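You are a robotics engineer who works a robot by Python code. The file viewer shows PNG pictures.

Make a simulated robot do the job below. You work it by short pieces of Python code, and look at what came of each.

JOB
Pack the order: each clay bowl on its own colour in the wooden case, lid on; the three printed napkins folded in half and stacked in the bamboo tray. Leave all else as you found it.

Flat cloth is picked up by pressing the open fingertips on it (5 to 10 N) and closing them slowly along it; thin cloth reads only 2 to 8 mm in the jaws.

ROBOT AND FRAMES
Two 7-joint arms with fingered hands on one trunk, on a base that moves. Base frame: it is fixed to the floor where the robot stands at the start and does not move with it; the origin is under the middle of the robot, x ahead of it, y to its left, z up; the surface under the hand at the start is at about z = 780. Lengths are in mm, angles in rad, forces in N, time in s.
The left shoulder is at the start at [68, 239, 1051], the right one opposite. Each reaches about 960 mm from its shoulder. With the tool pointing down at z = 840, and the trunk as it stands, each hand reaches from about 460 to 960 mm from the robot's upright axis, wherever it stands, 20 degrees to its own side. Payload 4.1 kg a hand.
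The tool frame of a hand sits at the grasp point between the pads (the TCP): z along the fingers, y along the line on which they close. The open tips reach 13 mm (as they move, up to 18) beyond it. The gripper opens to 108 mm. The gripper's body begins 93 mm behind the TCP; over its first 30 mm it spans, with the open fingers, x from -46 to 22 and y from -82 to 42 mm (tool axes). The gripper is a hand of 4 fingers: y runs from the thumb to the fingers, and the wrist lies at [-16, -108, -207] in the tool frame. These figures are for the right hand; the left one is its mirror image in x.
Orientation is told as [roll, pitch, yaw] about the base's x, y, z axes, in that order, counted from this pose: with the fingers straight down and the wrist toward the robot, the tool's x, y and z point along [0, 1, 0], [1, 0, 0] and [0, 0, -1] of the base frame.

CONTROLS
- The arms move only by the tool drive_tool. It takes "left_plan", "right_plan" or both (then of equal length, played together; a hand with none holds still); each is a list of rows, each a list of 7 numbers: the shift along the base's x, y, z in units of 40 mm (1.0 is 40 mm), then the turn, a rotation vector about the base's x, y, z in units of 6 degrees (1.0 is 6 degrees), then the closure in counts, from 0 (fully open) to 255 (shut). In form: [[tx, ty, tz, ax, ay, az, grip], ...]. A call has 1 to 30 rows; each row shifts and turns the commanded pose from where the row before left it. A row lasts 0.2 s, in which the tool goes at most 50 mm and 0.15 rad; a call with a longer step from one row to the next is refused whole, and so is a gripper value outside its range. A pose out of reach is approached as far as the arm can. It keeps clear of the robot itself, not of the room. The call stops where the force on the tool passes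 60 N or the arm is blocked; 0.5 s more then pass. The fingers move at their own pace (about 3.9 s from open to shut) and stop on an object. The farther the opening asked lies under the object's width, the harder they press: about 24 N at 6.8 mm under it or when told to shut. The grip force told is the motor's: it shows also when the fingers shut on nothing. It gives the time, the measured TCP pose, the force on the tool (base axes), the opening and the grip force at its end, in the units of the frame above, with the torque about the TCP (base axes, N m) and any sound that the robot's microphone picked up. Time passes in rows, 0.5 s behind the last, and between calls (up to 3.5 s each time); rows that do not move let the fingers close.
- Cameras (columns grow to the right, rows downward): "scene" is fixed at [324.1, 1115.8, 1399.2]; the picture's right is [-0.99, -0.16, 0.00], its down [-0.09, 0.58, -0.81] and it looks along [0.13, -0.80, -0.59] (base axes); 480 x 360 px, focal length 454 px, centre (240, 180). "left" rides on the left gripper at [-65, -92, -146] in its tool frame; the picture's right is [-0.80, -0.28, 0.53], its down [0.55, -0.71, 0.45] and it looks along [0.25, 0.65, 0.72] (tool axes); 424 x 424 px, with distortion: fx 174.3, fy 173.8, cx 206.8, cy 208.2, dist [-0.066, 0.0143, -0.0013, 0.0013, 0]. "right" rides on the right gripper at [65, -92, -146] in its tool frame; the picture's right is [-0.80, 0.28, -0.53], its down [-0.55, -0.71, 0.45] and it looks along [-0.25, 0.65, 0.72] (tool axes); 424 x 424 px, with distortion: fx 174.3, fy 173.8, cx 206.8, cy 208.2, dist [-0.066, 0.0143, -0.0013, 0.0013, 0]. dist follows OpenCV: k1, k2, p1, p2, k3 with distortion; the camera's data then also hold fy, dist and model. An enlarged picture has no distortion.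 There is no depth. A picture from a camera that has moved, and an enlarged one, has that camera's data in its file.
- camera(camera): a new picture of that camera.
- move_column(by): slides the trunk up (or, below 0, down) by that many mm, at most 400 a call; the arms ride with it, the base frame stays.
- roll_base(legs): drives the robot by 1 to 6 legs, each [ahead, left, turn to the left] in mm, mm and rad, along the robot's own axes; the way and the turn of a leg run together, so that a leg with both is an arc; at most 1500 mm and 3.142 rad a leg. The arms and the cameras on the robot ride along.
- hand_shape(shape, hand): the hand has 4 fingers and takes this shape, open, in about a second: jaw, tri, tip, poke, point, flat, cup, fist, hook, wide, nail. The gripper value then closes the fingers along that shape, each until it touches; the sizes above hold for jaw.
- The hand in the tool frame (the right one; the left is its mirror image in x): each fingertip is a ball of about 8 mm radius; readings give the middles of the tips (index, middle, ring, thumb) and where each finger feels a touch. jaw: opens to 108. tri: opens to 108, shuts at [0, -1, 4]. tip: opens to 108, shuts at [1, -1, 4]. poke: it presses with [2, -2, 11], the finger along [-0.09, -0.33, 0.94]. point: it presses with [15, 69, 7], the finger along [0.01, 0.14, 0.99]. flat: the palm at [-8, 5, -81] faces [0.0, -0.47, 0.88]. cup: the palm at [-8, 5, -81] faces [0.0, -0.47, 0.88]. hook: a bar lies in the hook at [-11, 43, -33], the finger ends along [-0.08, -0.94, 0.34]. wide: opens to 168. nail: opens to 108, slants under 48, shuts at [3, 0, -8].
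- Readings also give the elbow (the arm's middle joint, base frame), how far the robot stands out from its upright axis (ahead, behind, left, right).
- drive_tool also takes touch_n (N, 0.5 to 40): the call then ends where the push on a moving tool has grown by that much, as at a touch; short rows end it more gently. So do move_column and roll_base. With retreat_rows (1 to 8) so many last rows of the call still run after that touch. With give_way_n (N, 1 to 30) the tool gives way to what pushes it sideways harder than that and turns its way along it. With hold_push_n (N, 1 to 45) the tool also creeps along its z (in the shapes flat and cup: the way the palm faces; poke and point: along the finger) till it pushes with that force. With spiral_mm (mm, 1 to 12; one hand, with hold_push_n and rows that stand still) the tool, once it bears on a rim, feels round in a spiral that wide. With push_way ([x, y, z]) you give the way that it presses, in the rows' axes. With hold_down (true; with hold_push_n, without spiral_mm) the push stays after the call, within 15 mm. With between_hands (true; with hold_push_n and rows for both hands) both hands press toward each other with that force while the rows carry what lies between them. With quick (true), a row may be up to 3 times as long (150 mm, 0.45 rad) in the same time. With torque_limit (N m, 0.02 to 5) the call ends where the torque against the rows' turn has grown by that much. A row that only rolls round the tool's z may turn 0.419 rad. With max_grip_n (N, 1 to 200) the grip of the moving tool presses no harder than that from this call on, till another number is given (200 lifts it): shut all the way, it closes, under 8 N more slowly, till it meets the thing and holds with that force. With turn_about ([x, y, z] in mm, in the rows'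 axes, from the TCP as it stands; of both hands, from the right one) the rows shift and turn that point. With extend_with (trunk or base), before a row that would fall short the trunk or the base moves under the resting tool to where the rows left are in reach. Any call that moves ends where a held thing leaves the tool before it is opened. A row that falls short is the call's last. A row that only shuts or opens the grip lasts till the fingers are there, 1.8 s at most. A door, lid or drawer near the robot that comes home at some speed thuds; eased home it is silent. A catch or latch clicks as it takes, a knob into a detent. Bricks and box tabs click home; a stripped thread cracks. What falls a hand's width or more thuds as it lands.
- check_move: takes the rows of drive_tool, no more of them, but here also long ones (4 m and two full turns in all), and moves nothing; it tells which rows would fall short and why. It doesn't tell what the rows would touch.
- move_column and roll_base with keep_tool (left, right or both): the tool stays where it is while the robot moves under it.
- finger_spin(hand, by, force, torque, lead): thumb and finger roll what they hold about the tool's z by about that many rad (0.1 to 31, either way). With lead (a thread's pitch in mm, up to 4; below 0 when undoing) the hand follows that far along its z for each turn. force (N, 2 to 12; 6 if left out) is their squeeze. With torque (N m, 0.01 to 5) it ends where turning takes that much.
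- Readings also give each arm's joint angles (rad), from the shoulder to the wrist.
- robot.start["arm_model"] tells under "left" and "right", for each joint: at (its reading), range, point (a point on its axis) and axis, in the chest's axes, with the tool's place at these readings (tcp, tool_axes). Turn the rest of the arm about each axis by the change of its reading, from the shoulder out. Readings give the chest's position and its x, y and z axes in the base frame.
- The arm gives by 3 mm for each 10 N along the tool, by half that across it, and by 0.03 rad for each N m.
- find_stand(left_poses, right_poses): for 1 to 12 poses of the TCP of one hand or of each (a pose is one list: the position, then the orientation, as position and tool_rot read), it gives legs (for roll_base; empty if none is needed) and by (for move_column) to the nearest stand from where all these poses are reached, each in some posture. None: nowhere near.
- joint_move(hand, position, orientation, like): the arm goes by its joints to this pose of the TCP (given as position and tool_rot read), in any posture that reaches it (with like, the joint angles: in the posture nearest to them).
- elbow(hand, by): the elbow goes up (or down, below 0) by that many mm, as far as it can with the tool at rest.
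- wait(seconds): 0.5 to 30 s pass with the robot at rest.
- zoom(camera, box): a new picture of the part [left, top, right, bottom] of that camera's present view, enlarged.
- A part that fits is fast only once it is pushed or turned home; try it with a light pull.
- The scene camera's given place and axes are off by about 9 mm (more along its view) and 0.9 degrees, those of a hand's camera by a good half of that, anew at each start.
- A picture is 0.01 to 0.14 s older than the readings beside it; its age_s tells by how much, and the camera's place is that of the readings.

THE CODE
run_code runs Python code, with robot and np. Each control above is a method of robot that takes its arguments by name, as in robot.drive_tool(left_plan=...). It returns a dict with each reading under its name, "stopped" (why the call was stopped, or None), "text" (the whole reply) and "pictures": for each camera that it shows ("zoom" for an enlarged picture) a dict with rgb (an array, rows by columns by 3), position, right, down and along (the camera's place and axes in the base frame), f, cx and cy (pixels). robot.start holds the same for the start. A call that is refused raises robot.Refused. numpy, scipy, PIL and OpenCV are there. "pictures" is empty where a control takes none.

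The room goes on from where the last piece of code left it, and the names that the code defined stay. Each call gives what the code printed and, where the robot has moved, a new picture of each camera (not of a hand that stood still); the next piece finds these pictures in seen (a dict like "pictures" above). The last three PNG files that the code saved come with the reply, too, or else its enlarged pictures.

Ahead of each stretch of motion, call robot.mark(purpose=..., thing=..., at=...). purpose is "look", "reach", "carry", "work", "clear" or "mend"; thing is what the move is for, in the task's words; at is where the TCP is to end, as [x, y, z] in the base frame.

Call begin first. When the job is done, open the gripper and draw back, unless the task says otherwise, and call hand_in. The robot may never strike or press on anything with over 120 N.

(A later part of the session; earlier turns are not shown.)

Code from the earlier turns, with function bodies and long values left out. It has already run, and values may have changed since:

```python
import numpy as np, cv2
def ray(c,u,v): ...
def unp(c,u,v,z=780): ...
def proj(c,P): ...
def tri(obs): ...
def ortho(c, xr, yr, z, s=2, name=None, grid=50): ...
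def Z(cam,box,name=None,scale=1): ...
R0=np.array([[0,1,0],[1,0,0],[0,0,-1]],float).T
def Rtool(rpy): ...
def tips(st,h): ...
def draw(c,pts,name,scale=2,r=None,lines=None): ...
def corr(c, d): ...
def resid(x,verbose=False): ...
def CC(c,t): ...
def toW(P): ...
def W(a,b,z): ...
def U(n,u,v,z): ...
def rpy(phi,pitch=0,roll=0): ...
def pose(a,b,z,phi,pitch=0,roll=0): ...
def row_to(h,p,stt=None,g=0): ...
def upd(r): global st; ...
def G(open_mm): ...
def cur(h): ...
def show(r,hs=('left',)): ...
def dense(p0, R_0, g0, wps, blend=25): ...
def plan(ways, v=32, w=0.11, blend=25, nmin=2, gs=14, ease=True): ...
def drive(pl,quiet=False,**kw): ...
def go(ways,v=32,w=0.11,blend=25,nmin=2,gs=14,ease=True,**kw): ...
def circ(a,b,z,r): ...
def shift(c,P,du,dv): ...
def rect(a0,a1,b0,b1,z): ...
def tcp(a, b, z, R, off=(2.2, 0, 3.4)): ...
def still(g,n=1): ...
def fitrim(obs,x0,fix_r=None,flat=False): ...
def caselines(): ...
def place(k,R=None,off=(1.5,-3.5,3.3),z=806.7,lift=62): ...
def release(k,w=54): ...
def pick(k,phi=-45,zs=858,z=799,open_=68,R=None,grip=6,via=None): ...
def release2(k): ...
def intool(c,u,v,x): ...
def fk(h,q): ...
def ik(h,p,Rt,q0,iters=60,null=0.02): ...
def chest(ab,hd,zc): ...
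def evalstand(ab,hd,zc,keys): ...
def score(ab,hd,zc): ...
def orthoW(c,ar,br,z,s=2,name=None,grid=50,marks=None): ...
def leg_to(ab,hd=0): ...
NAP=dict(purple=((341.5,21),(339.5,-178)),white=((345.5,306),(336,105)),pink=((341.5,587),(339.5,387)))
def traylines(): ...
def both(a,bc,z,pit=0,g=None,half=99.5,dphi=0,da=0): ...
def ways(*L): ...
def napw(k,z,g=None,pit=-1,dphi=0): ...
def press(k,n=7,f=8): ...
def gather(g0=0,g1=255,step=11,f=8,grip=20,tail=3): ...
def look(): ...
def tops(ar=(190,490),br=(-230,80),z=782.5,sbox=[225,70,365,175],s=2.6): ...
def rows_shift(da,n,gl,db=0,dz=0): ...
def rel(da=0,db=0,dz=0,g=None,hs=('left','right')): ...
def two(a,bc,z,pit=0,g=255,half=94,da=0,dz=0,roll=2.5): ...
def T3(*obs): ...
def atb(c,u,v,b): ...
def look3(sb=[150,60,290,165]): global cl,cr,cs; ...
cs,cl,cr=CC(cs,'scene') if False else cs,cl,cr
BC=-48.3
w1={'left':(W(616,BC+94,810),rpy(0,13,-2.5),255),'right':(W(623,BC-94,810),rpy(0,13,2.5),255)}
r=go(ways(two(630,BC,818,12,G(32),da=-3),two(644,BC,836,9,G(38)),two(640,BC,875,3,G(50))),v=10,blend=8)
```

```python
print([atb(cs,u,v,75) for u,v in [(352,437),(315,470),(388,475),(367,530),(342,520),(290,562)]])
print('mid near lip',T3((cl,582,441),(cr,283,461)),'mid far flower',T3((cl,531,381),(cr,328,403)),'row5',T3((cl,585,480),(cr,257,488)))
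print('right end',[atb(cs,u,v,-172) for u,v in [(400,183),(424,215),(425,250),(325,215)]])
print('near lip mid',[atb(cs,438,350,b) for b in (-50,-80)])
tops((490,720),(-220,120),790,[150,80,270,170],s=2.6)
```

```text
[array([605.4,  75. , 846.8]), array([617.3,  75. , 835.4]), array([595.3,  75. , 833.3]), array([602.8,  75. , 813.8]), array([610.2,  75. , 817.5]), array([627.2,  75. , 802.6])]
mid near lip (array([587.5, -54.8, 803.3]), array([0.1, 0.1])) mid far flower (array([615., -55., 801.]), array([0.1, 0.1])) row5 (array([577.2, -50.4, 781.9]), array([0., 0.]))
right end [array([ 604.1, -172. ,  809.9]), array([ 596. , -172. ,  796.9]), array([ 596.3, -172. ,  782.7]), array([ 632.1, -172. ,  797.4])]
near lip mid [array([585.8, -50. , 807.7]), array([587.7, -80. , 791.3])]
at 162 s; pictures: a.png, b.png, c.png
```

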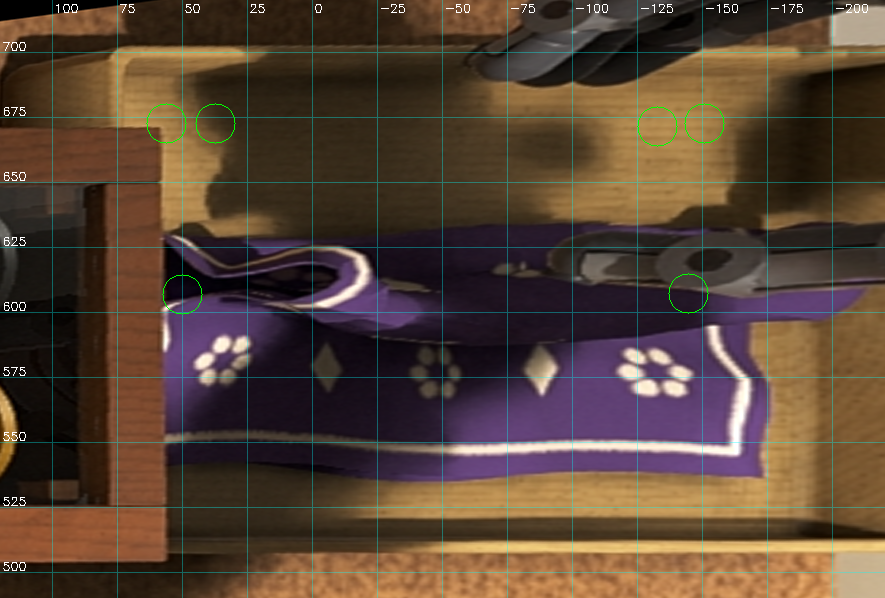

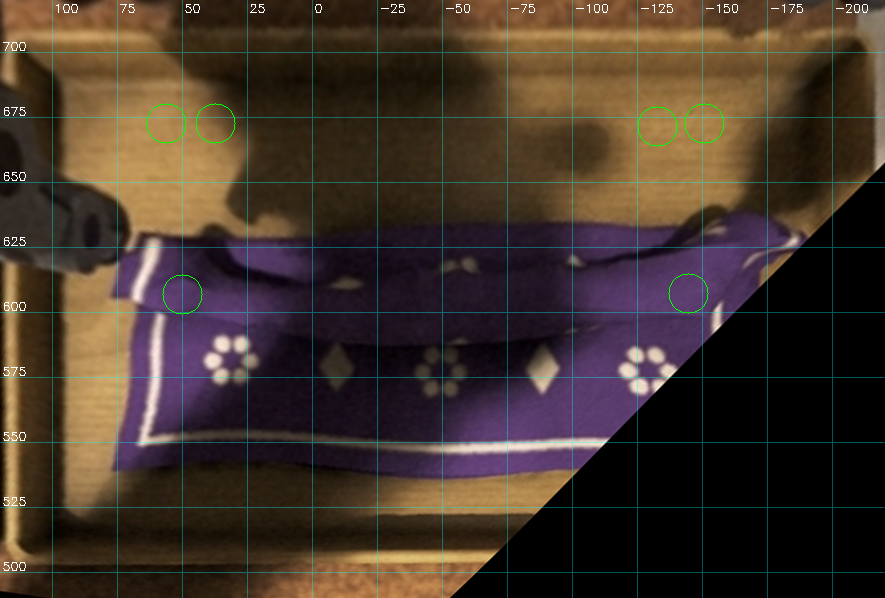

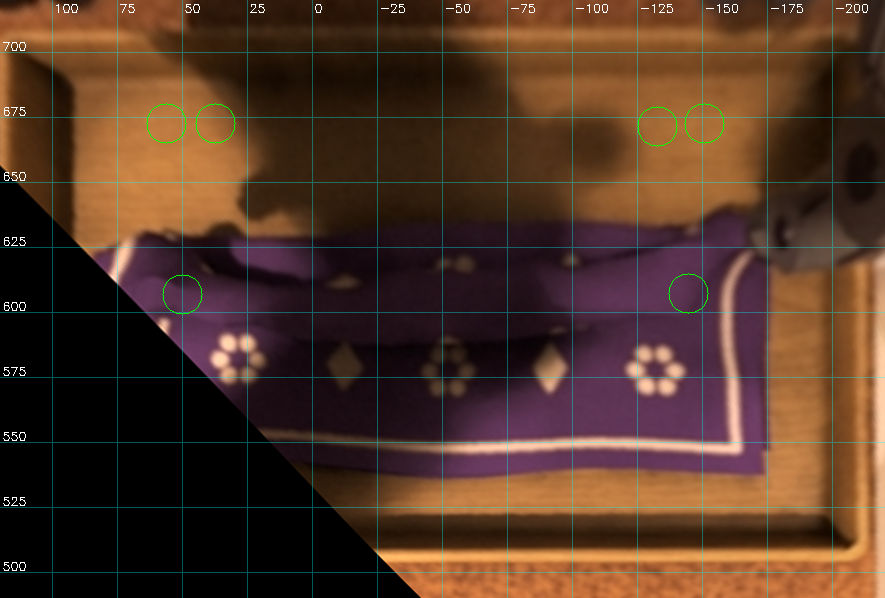

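```python
def fing(a,bc,z,g=0,pit=15,yaw=15,half=68,roll=2):
    # middle fingertip centre at W(a, bc±half, z)
    o={}
    for h,s in (('left',1),('right',-1)):
        Rr_=rpy(-s*yaw,pit,-s*roll)
        o[h]=(tcp(a,bc+s*half,z,Rr_,(s*9.8,62,4)),Rr_,g)
    return o
robot.mark(purpose='work',thing='purple printed napkin',at=list(fing(660,BC,804)['left'][0]))
wy=ways(fing(575,BC,850,G(100)),fing(563,BC,806),fing(660,BC,804))
pl=plan(wy,v=30,gs=25); print(robot.check_move(**pl)['text'])
for h in ('left','right'):
    T_,Rr_,_=fing(563,BC,804)[h]; s=1 if h=='left' else -1
    print(toW(T_+np.array([[-s*9,61,4],[s*9.8,62,4],[s*28,62,0],[s*7,-61,2],[-s*65,-92,-146]])@(Rr_.as_matrix()@R0).T).round())
r=go(ways(fing(580,BC,850,G(100)),fing(562,BC,806)),v=20,gs=16,blend=15)
look3([150,80,270,170])
```

```text
every row is in reach
left fingertips at the last pose, as now bent (base frame): [[615.0, 122.0, 813.0], [618.0, 141.0, 812.0], [620.0, 159.0, 815.0], [554.0, 139.0, 830.0]]
right fingertips at the last pose, as now bent (base frame): [[636.0, 10.0, 812.0], [644.0, -6.0, 813.0], [653.0, -22.0, 815.0], [585.0, -27.0, 830.0]]
[[557.   2. 805.]
 [563.  20. 804.]
 [569.  37. 807.]
 [448.  48. 838.]
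 [439. -19. 991.]]
[[ 557.  -98.  805.]
 [ 563. -116.  804.]
 [ 569. -134.  807.]
 [ 448. -144.  838.]
 [ 439.  -77.  991.]]
t 164.7 stopped None
left W [501.8  24.8 826.5] rpy [ -1.9  15.  -14.8] w 104.3 gf 0.0 F [-0.7, -0.5, 0.2] T [0.11, -0.22, 0.16]
right W [ 502.1 -121.8  826.5] rpy [ 2.2 14.9 14.9] w 104.7 gf 0.1 F [1.1, -1.9, 0.0] T [0.27, 0.54, 0.21]
at 165 s; pictures: scene, right, left, a.png, b.png, c.png
```

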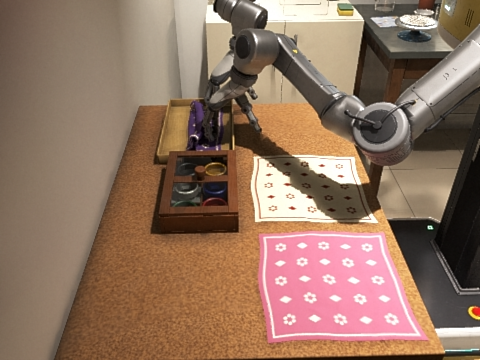

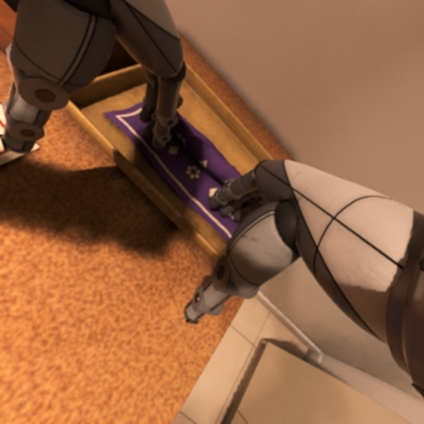

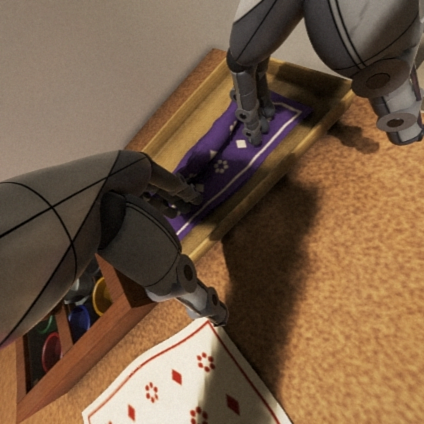

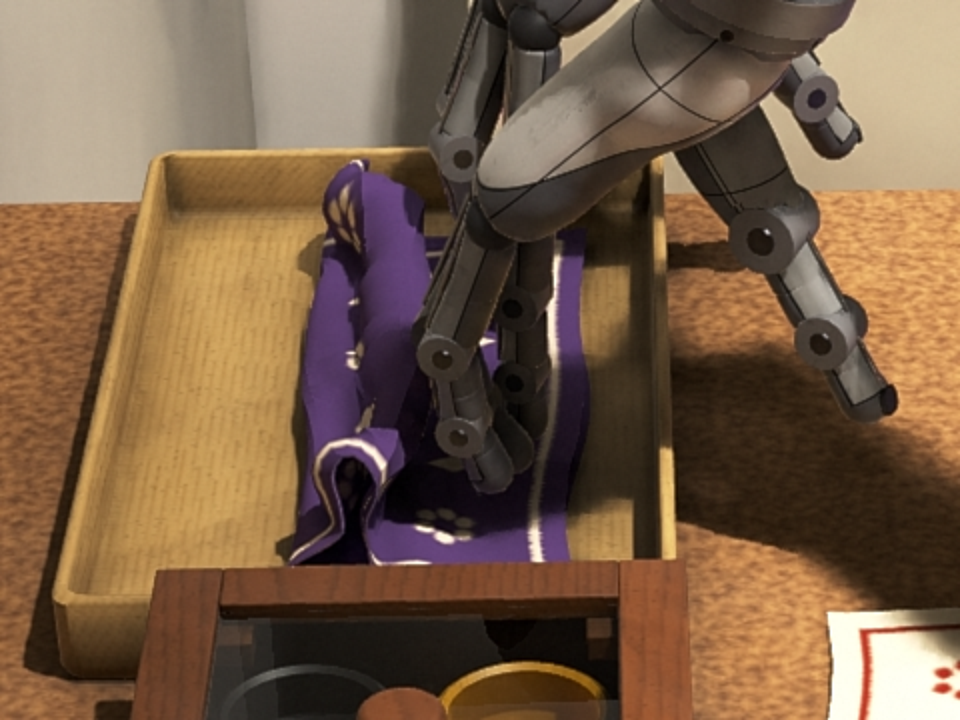

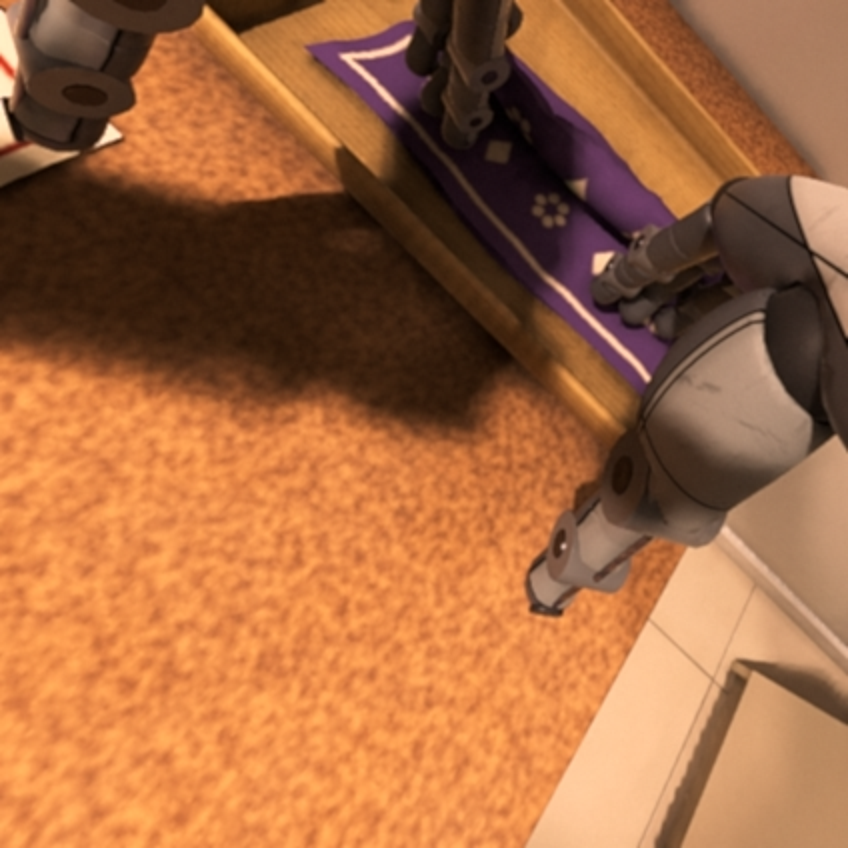

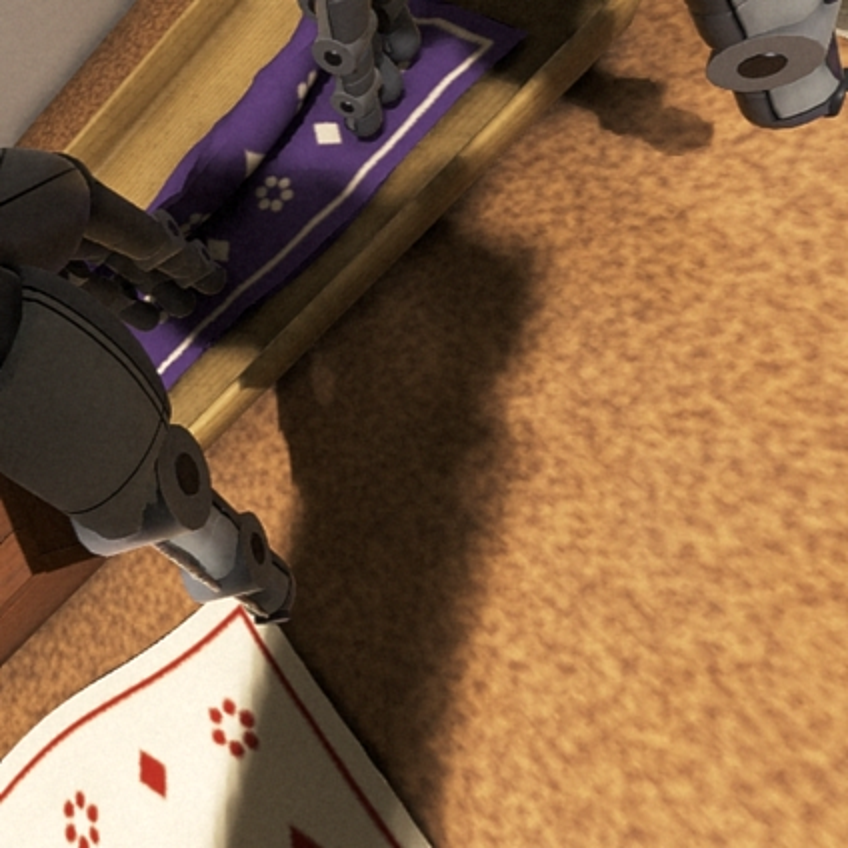

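```python
r=go(ways(fing(622,BC,806,half=74)),v=9)
look3([150,80,270,170])
```

```text
t 166.9 stopped None
left W [563.1  31.8 826.2] rpy [ -2.3  14.9 -15.2] w 104.1 gf 0.2 F [0.2, 0.2, 1.1] T [0.08, -0.1, 0.07]
right W [ 563.1 -128.   826.3] rpy [ 1.9 15.1 15.2] w 104.9 gf 0.1 F [-0.8, -0.9, 1.1] T [0.11, 0.23, 0.28]
at 167 s; pictures: scene, right, left, a.png, b.png, c.png
```

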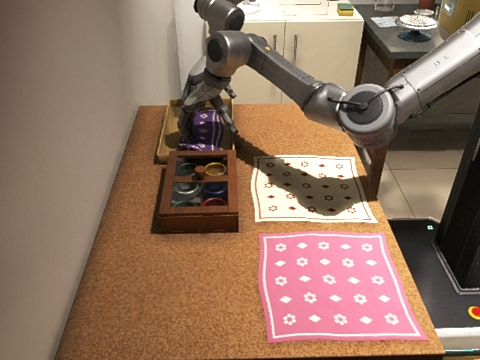

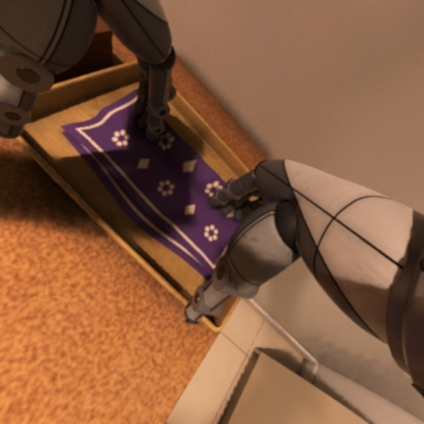

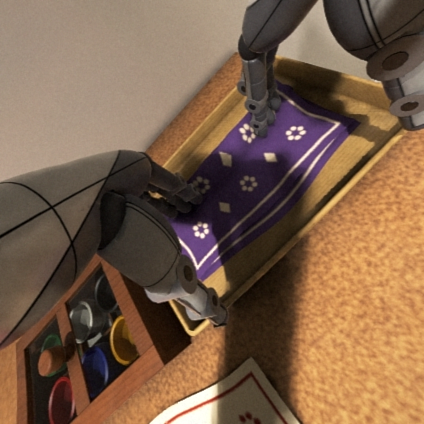

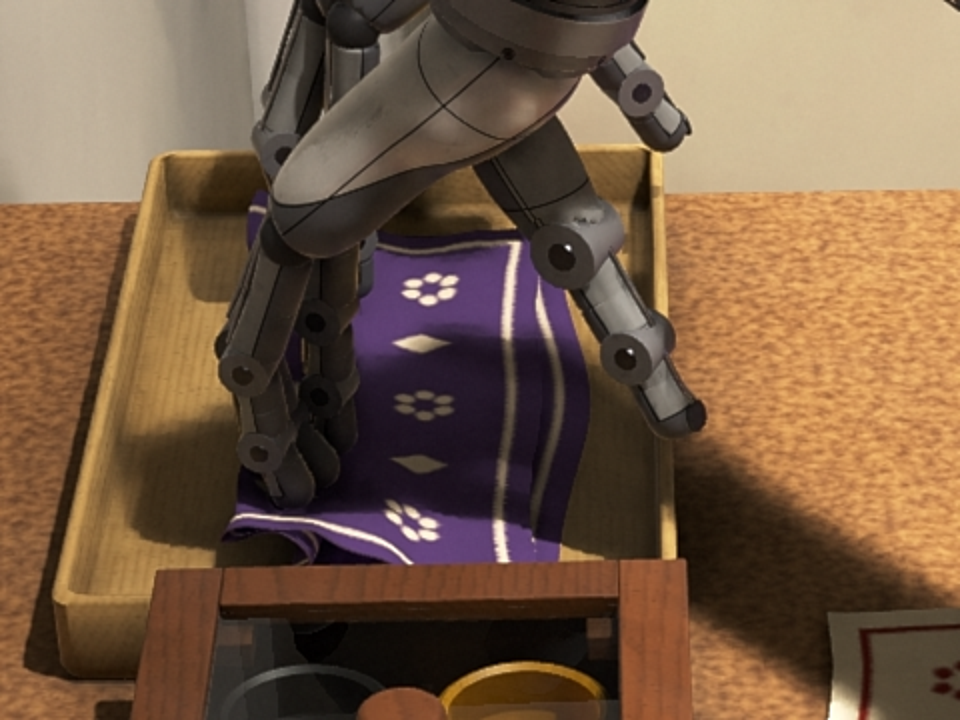

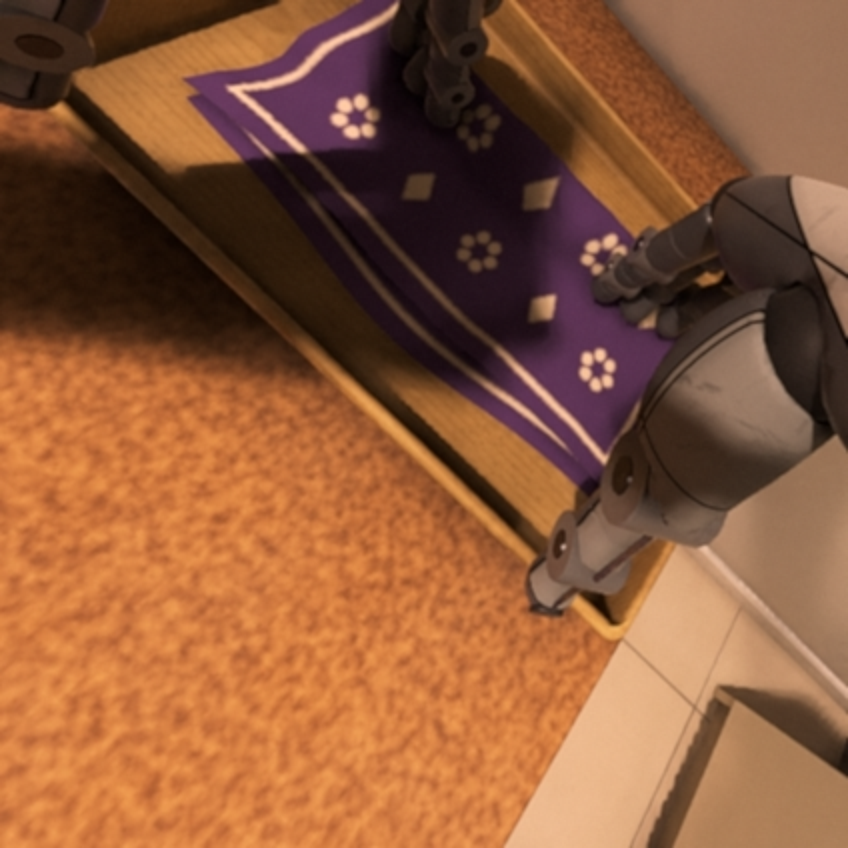

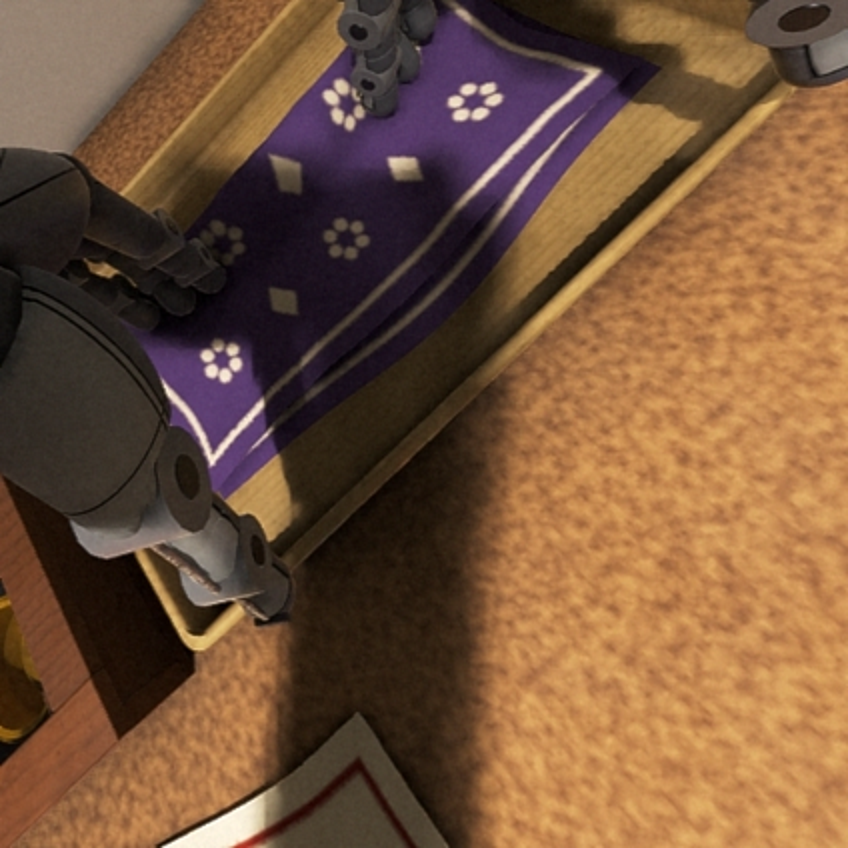

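```python
robot.mark(purpose='clear',thing='purple printed napkin',at=list(W(520,60,895)))
r=go(ways(rel(dz=30),two(520,-25,895,3,g=0,half=98,roll=1)),v=22,blend=12)
look3([150,80,270,170])
orthoW(CC(robot.camera(camera='left')['pictures']['left'],'left'),(490,720),(-220,120),790,s=2.6,name='c.png',grid=25);
```

```text
t 168.8 stopped None
left W [520.6  72.7 895.5] rpy [-1.2  3.1 -0.2] w 104.1 gf 0.2 F [0.5, 0.1, -0.1] T [-0.03, -0.06, 0.06]
right W [ 520.  -123.4  895.2] rpy [ 1.   3.  -0.1] w 104.9 gf 0.0 F [-2.5, 1.2, -0.8] T [-0.07, -0.27, 0.06]
at 169 s; pictures: scene, right, left, a.png, b.png, c.png
```

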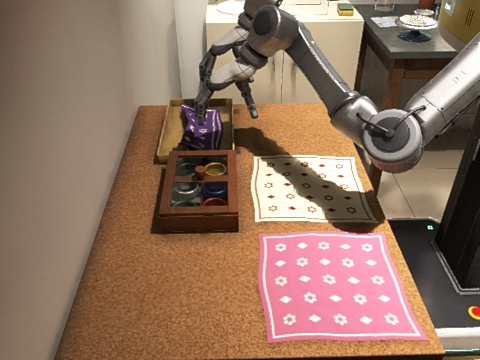

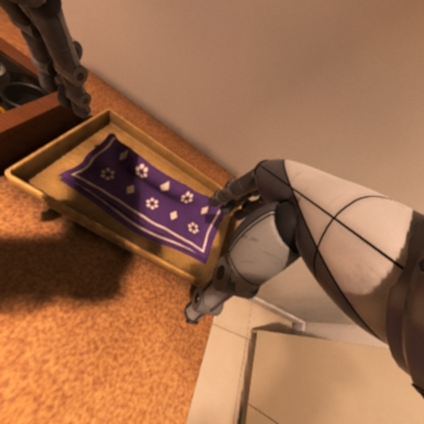

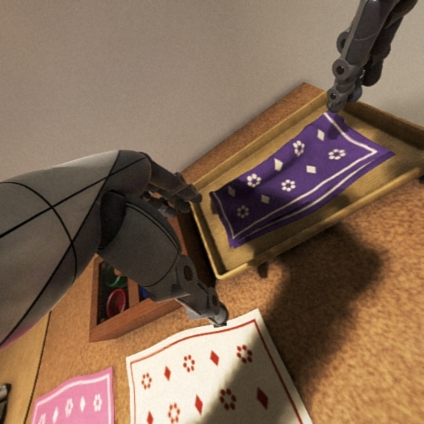

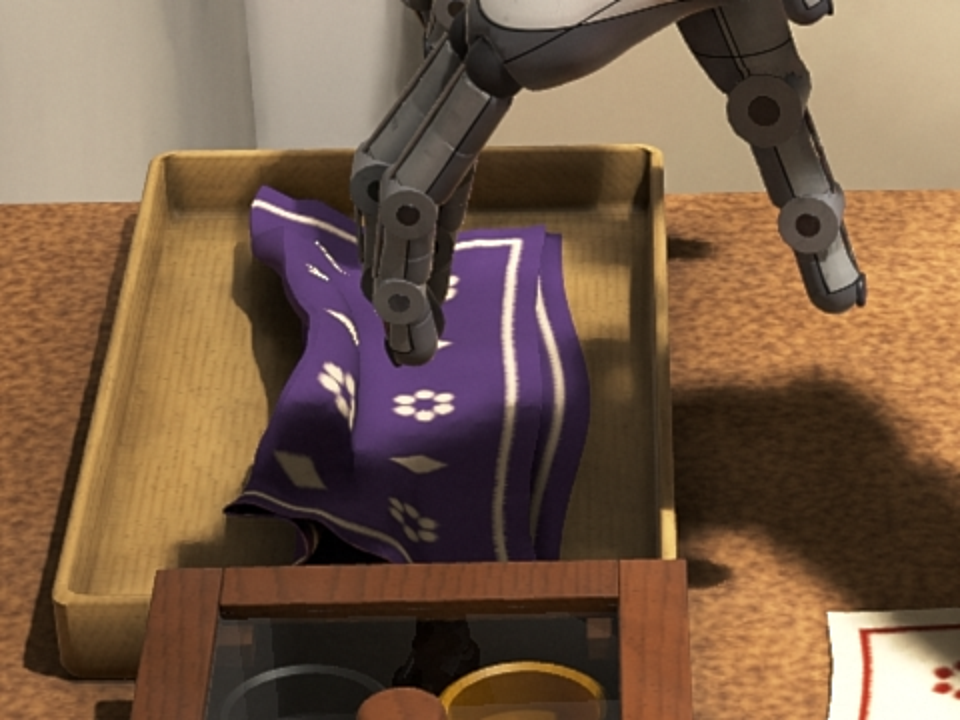

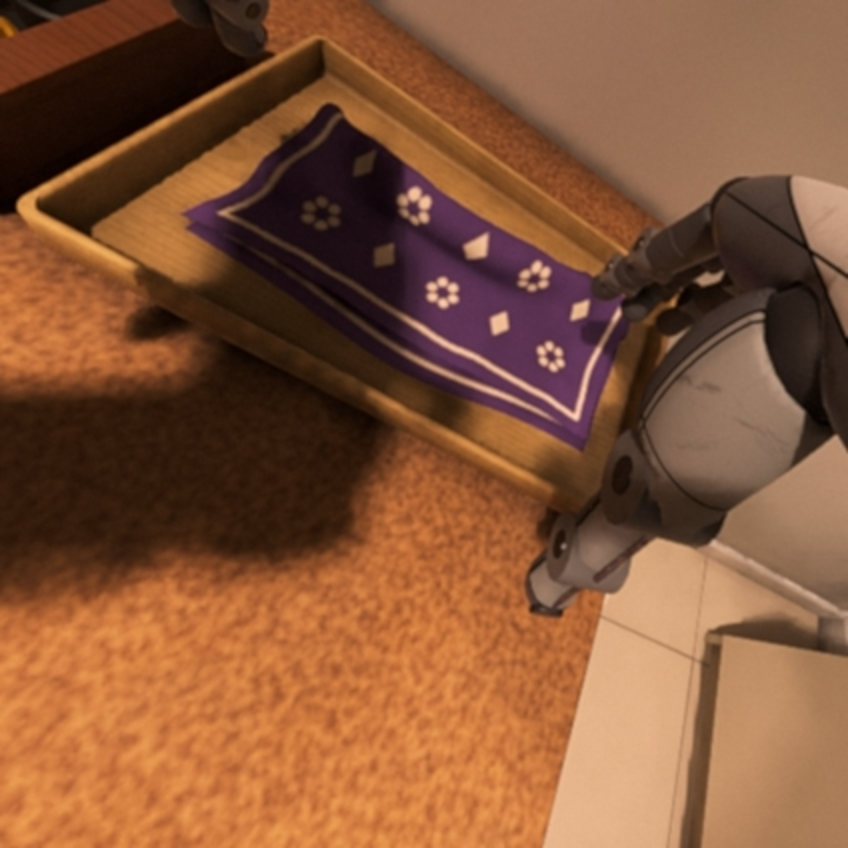

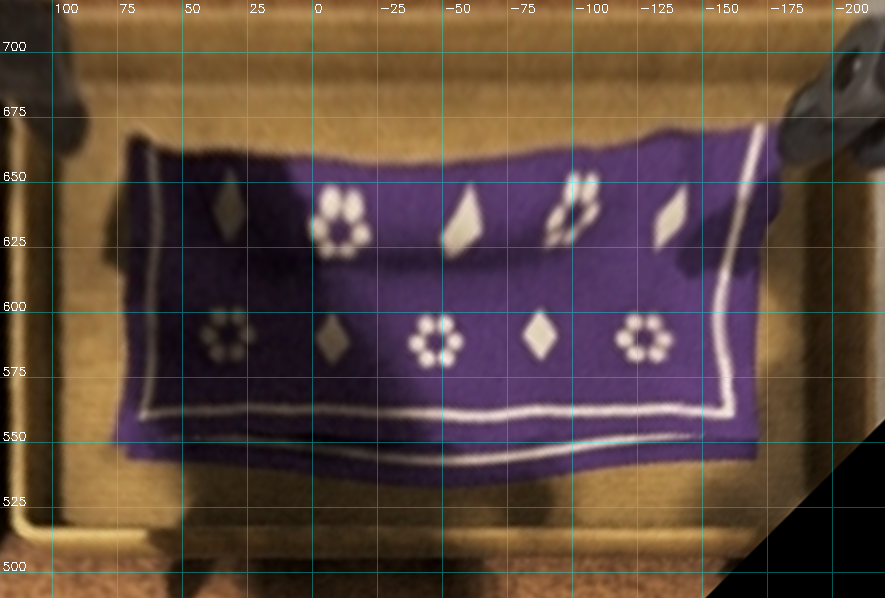

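```python
c5=CC(Z('scene',[170,100,230,155],'a.png',2),'scene')
cl=CC(Z('left',[200,100,400,260],'b.png',2),'left'); cr=CC(Z('right',[50,120,240,280],'c.png',2),'right')
```

```text
at 169 s; pictures: a.png, b.png, c.png
```

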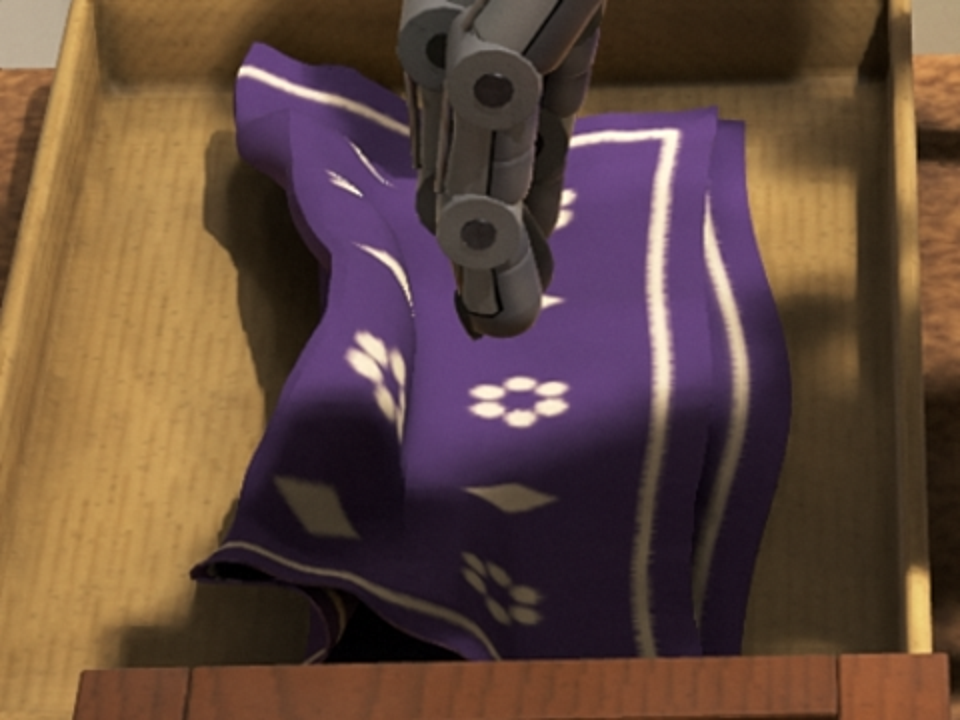

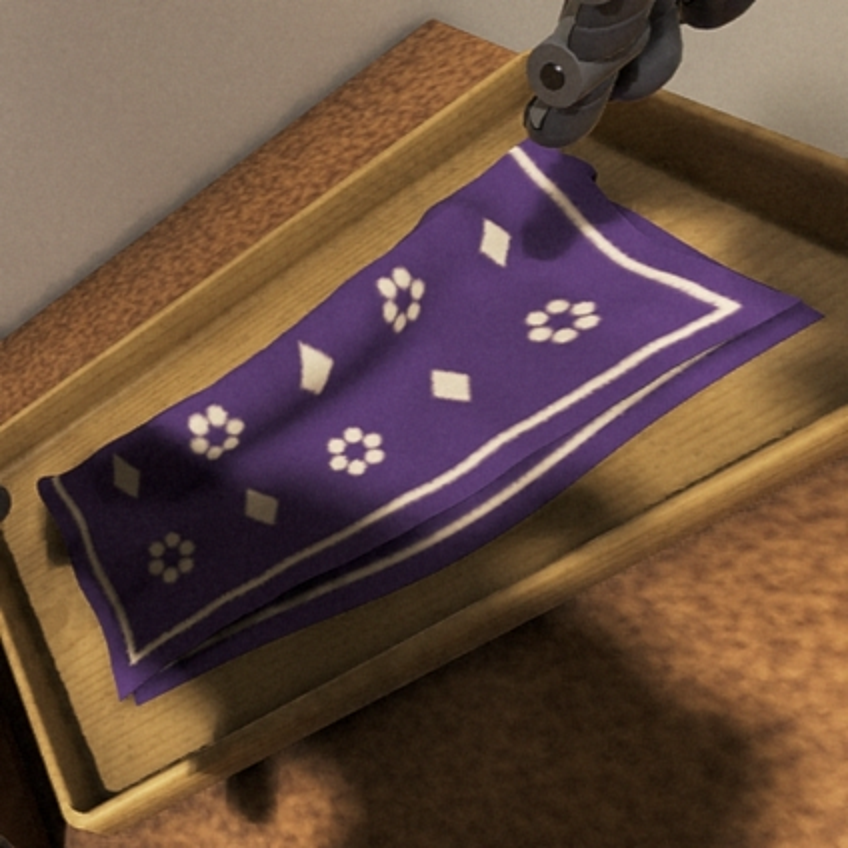

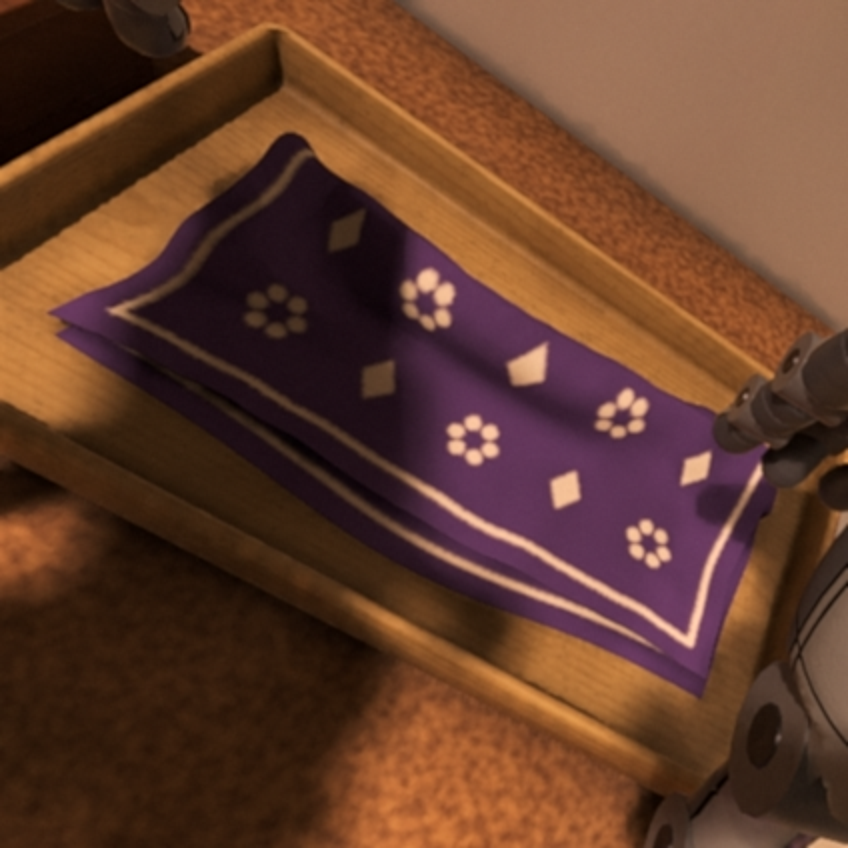

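```python
for nm,l,r_,s in [('r4 d1',(126,475),(346,231),(316,508)),('r4 f',(215,431),(427,298),(380,378)),('r4 d',(315,367),(529,365),(392,270)),('r4 f2',(401,298),(622,413),None),('r4 d2',(495,243),(696,468),(372,165)),
   ('r5 f1',(171,557),(276,311),(501,590)),('r5 d',(261,507),(378,379),(511,495)),('r5 f',(356,451),(473,440),(519,400)),('r5 f3',(562,320),(648,543),None),('topcornerR',(801,299),None,(717,107)),('botcornerR',(825,316),(702,695),(745,121)),('foldL',(57,478),(313,152),(225,547)),('foldR',(512,149),None,(242,72))]:
    obs=[(c,*p) for c,p in ((cl,l),(cr,r_),(c5,s)) if p]
    print(nm,T3(*obs))
```

```text
r4 d1 (array([626.7,  29.2, 807.9]), array([0.7, 0.6, 0.4]))
r4 f (array([615.8,  -9.2, 814.8]), array([0.8, 0.1, 0.7]))
r4 d (array([615.4, -52.1, 815.3]), array([1.5, 0.2, 1.4]))
r4 f2 (array([627.2, -93.3, 805.9]), array([0.8, 0.8]))
r4 d2 (array([ 627.6, -132.2,  800.4]), array([0.8, 1.9, 1.7]))
r5 f1 (array([591.9,  31.6, 790.4]), array([0.8, 0.9, 0.2]))
r5 d (array([591.5,  -8.9, 787.9]), array([1. , 0.9, 0.3]))
r5 f (array([591.4, -49.6, 786.6]), array([1. , 0.7, 0.4]))
r5 f3 (array([ 595.1, -132.3,  783. ]), array([0.5, 0.5]))
topcornerR (array([ 551.5, -170.7,  792.4]), array([0.5, 0.5]))
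botcornerR (array([ 546.2, -175.2,  786.7]), array([1.7, 1.8, 0.4]))
foldL (array([642.2,  54.5, 814.7]), array([1.4, 1.4, 0.2]))
foldR (array([ 655.7, -158.7,  808.4]), array([0.4, 0.4]))
at 169 s; pictures: none, as the robot has not moved
```

```python
import os; print(os.cpu_count())
try:
    import numba; print('numba')
except Exception as e: print(e)
import shutil; print(shutil.which('gcc'),shutil.which('cc'))
```

```text
2
No module named 'numba'
None None
at 169 s; pictures: none, as the robot has not moved
```

```python
NAP['white']=((362.3,299.5),(353.3,107.5))
def napw(k,z,g=None,pit=-0.3,dphi=0,roll=1.5):
    (al,bl),(ar,br)=NAP[k]
    return {'left':(W(al,bl,z),rpy(dphi,pit,-roll),g),'right':(W(ar,br,z),rpy(dphi,pit,roll),g)}
robot.mark(purpose='reach',thing='white printed napkin',at=list(W(*NAP['white'][0],793)))
wy=ways(two(415,90,890,0,g=G(98),half=97,roll=1.5),napw('white',850,G(90),dphi=-2.7),napw('white',797,G(90),dphi=-2.7))
pl=plan(wy,v=32,blend=35); ck=robot.check_move(**pl)['text']; print(ck)
if ck.startswith('every'):
    r=drive(pl); print(r['left_elbow'],r['left_joint angles'],r['right_joint angles'])
    r=drive({'left_plan':still(G(90),7),'right_plan':still(G(90),7)},hold_push_n=8); print(r['left_fingertips'],r['right_fingertips'])
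    tops((190,490),(50,360),782.5,[235,120,385,230])
```

```text
every row is in reach
left fingertips at the last pose, as now bent (base frame): [[364.0, 360.0, 793.0], [362.0, 379.0, 792.0], [359.0, 397.0, 795.0], [241.0, 359.0, 794.0]]
right fingertips at the last pose, as now bent (base frame): [[387.0, 188.0, 794.0], [390.0, 169.0, 794.0], [393.0, 151.0, 797.0], [268.0, 155.0, 795.0]]
t 172.6 stopped None
left W [362.8 299.2 797. ] rpy [-1.2 -0.4 -2.3] w 89.7 gf 0.1 F [0.4, -0.8, -0.6] T [0.19, -0.05, 0.11]
right W [353.5 107.8 797.6] rpy [ 1.3 -0.2 -2.7] w 88.1 gf 0.1 F [0.9, -2.3, -0.1] T [0.34, 0.02, 0.34]
[-127.0, 476.0, 945.0] [0.028, 0.836, -0.45, 2.224, 0.33, -1.243, 0.775] [1.368, 0.192, -1.562, 1.635, -2.463, 1.484, -1.229]
t 174.5 stopped None
left W [363.  299.4 791.4] rpy [-1.1 -0.8 -2.2] w 89.4 gf 0.1 F [-1.0, 1.3, 8.1] T [-0.02, -0.25, 0.0]
right W [353.5 108.2 792.3] rpy [ 1.2 -0.8 -2.7] w 87.8 gf 0.1 F [-0.6, -0.6, 7.2] T [-0.24, -0.19, 0.14]
left_mean force [-0.33, 0.84, 5.88]
left_touch [None, [14.1, 53.0, 12.7], None, None]
right_mean force [-0.44, -0.76, 5.07]
[[-7.5, 52.2, 4.1], [10.5, 52.1, 4.1], [26.8, 53.7, 0.5], [6.4, -53.1, 2.8]] [[8.7, 53.2, 3.9], [-10.4, 52.1, 4.0], [-27.7, 53.1, 0.2], [-6.3, -53.3, 1.5]]
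at 175 s; pictures: scene, right, left, a.png, b.png, c.png
```

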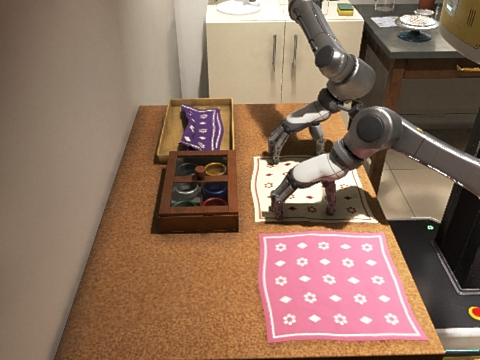

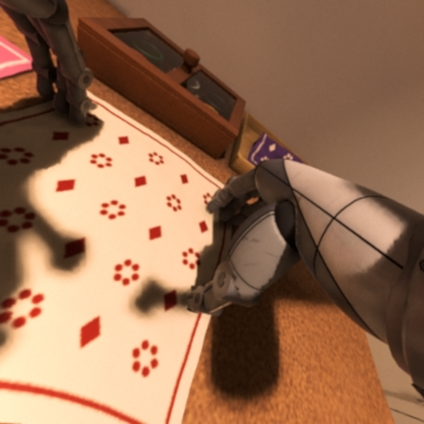

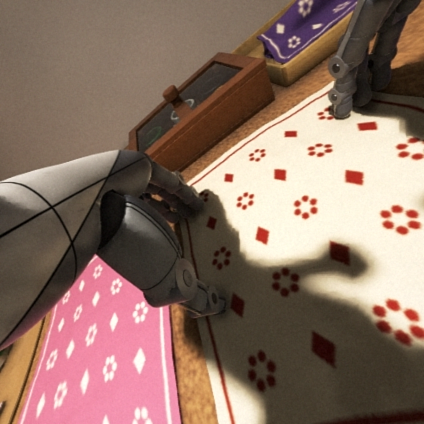

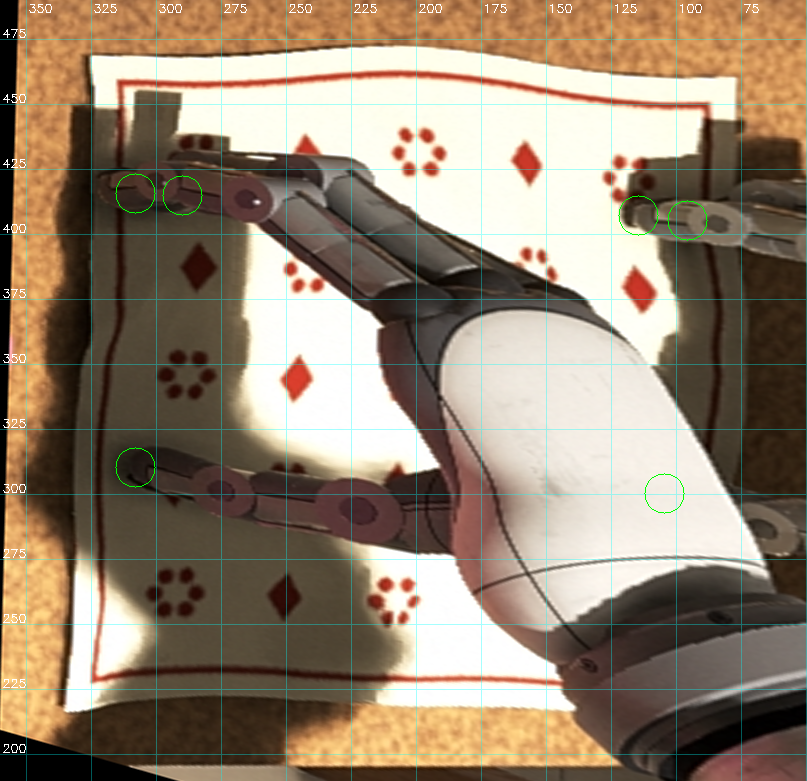

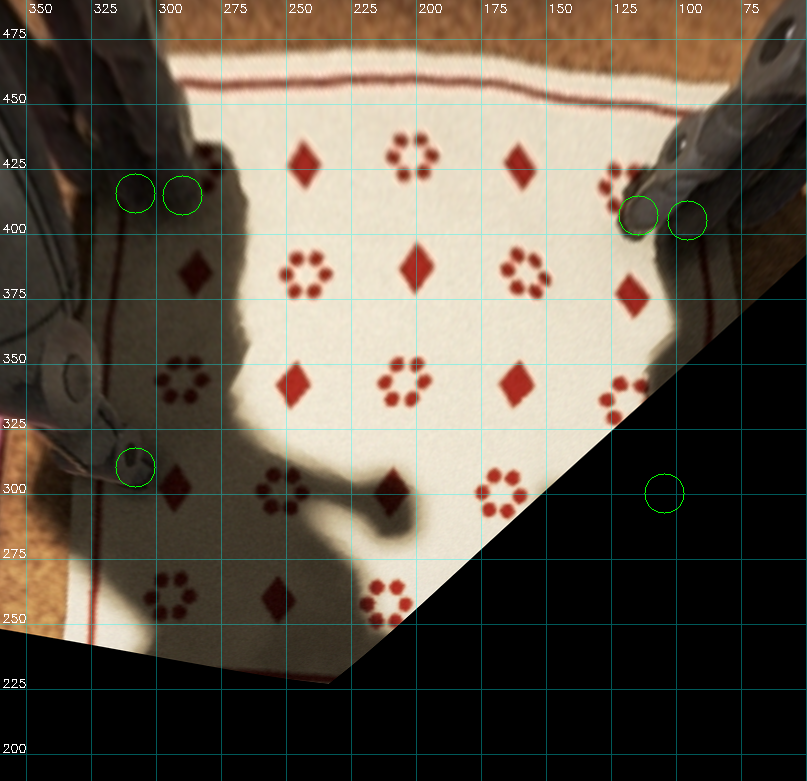

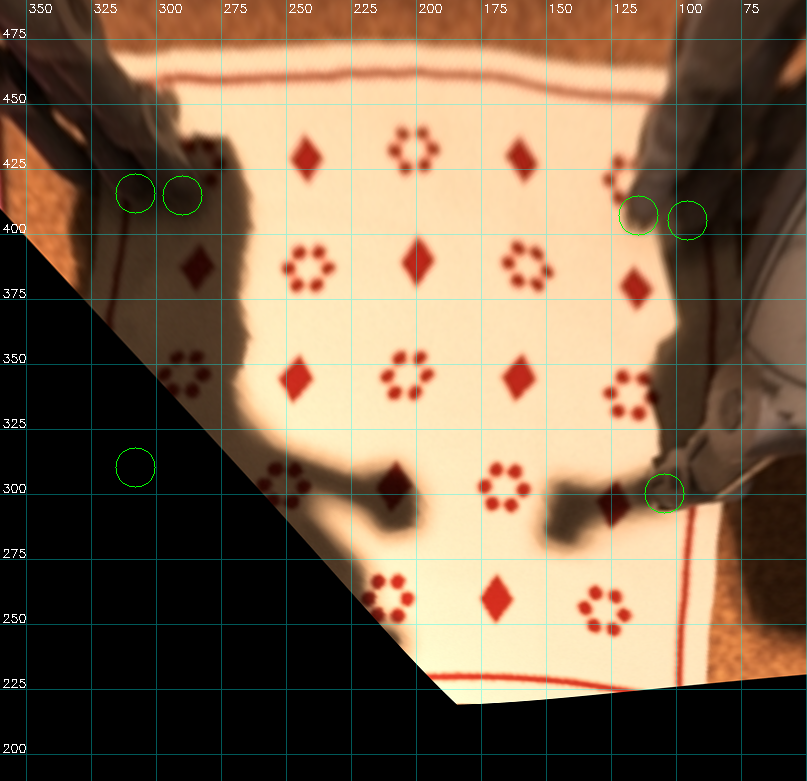

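```python
robot.mark(purpose='work',thing='white printed napkin',at=list(W(*NAP['white'][0],792)))
r=gather(g0=G(90),g1=G(54),step=22,tail=0)
def lookn(sb):
    global cs,cl,cr
    cs=CC(Z('scene',sb,'a.png',2),'scene')
    cr=CC(Z('right',[20,60,320,360],'b.png',2),'right');cl=CC(Z('left',[104,60,404,360],'c.png',2),'left')
lookn([245,135,375,233])
```

```text
t 176.3 stopped stopped in row 4 (left hand): the held thing left the tool; the commanded pose is now the measured one
left W [364.5 299.5 792.4] rpy [-1.1 -0.8 -2.3] w 53.0 gf 0.0 F [2.1, 0.1, 3.1] T [0.02, 0.15, -0.03]
right W [355.7 109.  793.8] rpy [ 1.2 -0.9 -2.6] w 53.0 gf 0.1 F [-0.2, -0.9, 2.2] T [0.24, 0.04, 0.28]
left_mean force [0.11, 0.53, 7.56]
left_touch [None, None, None, [-0.4, -40.6, 13.0]]
right_mean force [2.41, -1.04, 8.83]
[[-8.9, 35.5, 3.3], [8.2, 34.9, 5.0], [27.8, 34.4, 0.4], [3.1, -34.6, 3.3]] [[9.9, 33.8, 4.8], [-10.2, 33.9, 4.3], [-28.3, 34.0, -0.1], [-3.6, -36.5, 3.5]]
t 177.3 stopped None
left W [364.7 299.4 792.3] rpy [-1.1 -0.6 -2.2] w 58.2 gf 0.1 F [0.4, 0.0, 8.7] T [0.02, 0.33, 0.01]
right W [355.8 108.9 793.1] rpy [ 1.2 -0.6 -2.6] w 55.0 gf 0.0 F [-0.6, -1.7, 6.7] T [0.31, 0.15, 0.38]
left_mean force [1.54, -0.13, 5.98]
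left_touch [None, None, None, [-0.4, -43.0, 12.8]]
right_mean force [-0.54, -1.68, 5.81]
[[-8.9, 35.5, 3.3], [9.2, 36.1, 3.7], [27.8, 34.4, 0.4], [4.1, -37.9, 3.3]] [[9.9, 33.8, 4.8], [-9.8, 35.1, 4.4], [-28.3, 34.0, -0.1], [-3.9, -37.4, 3.3]]
at 177 s; pictures: scene, right, left, a.png, b.png, c.png
```

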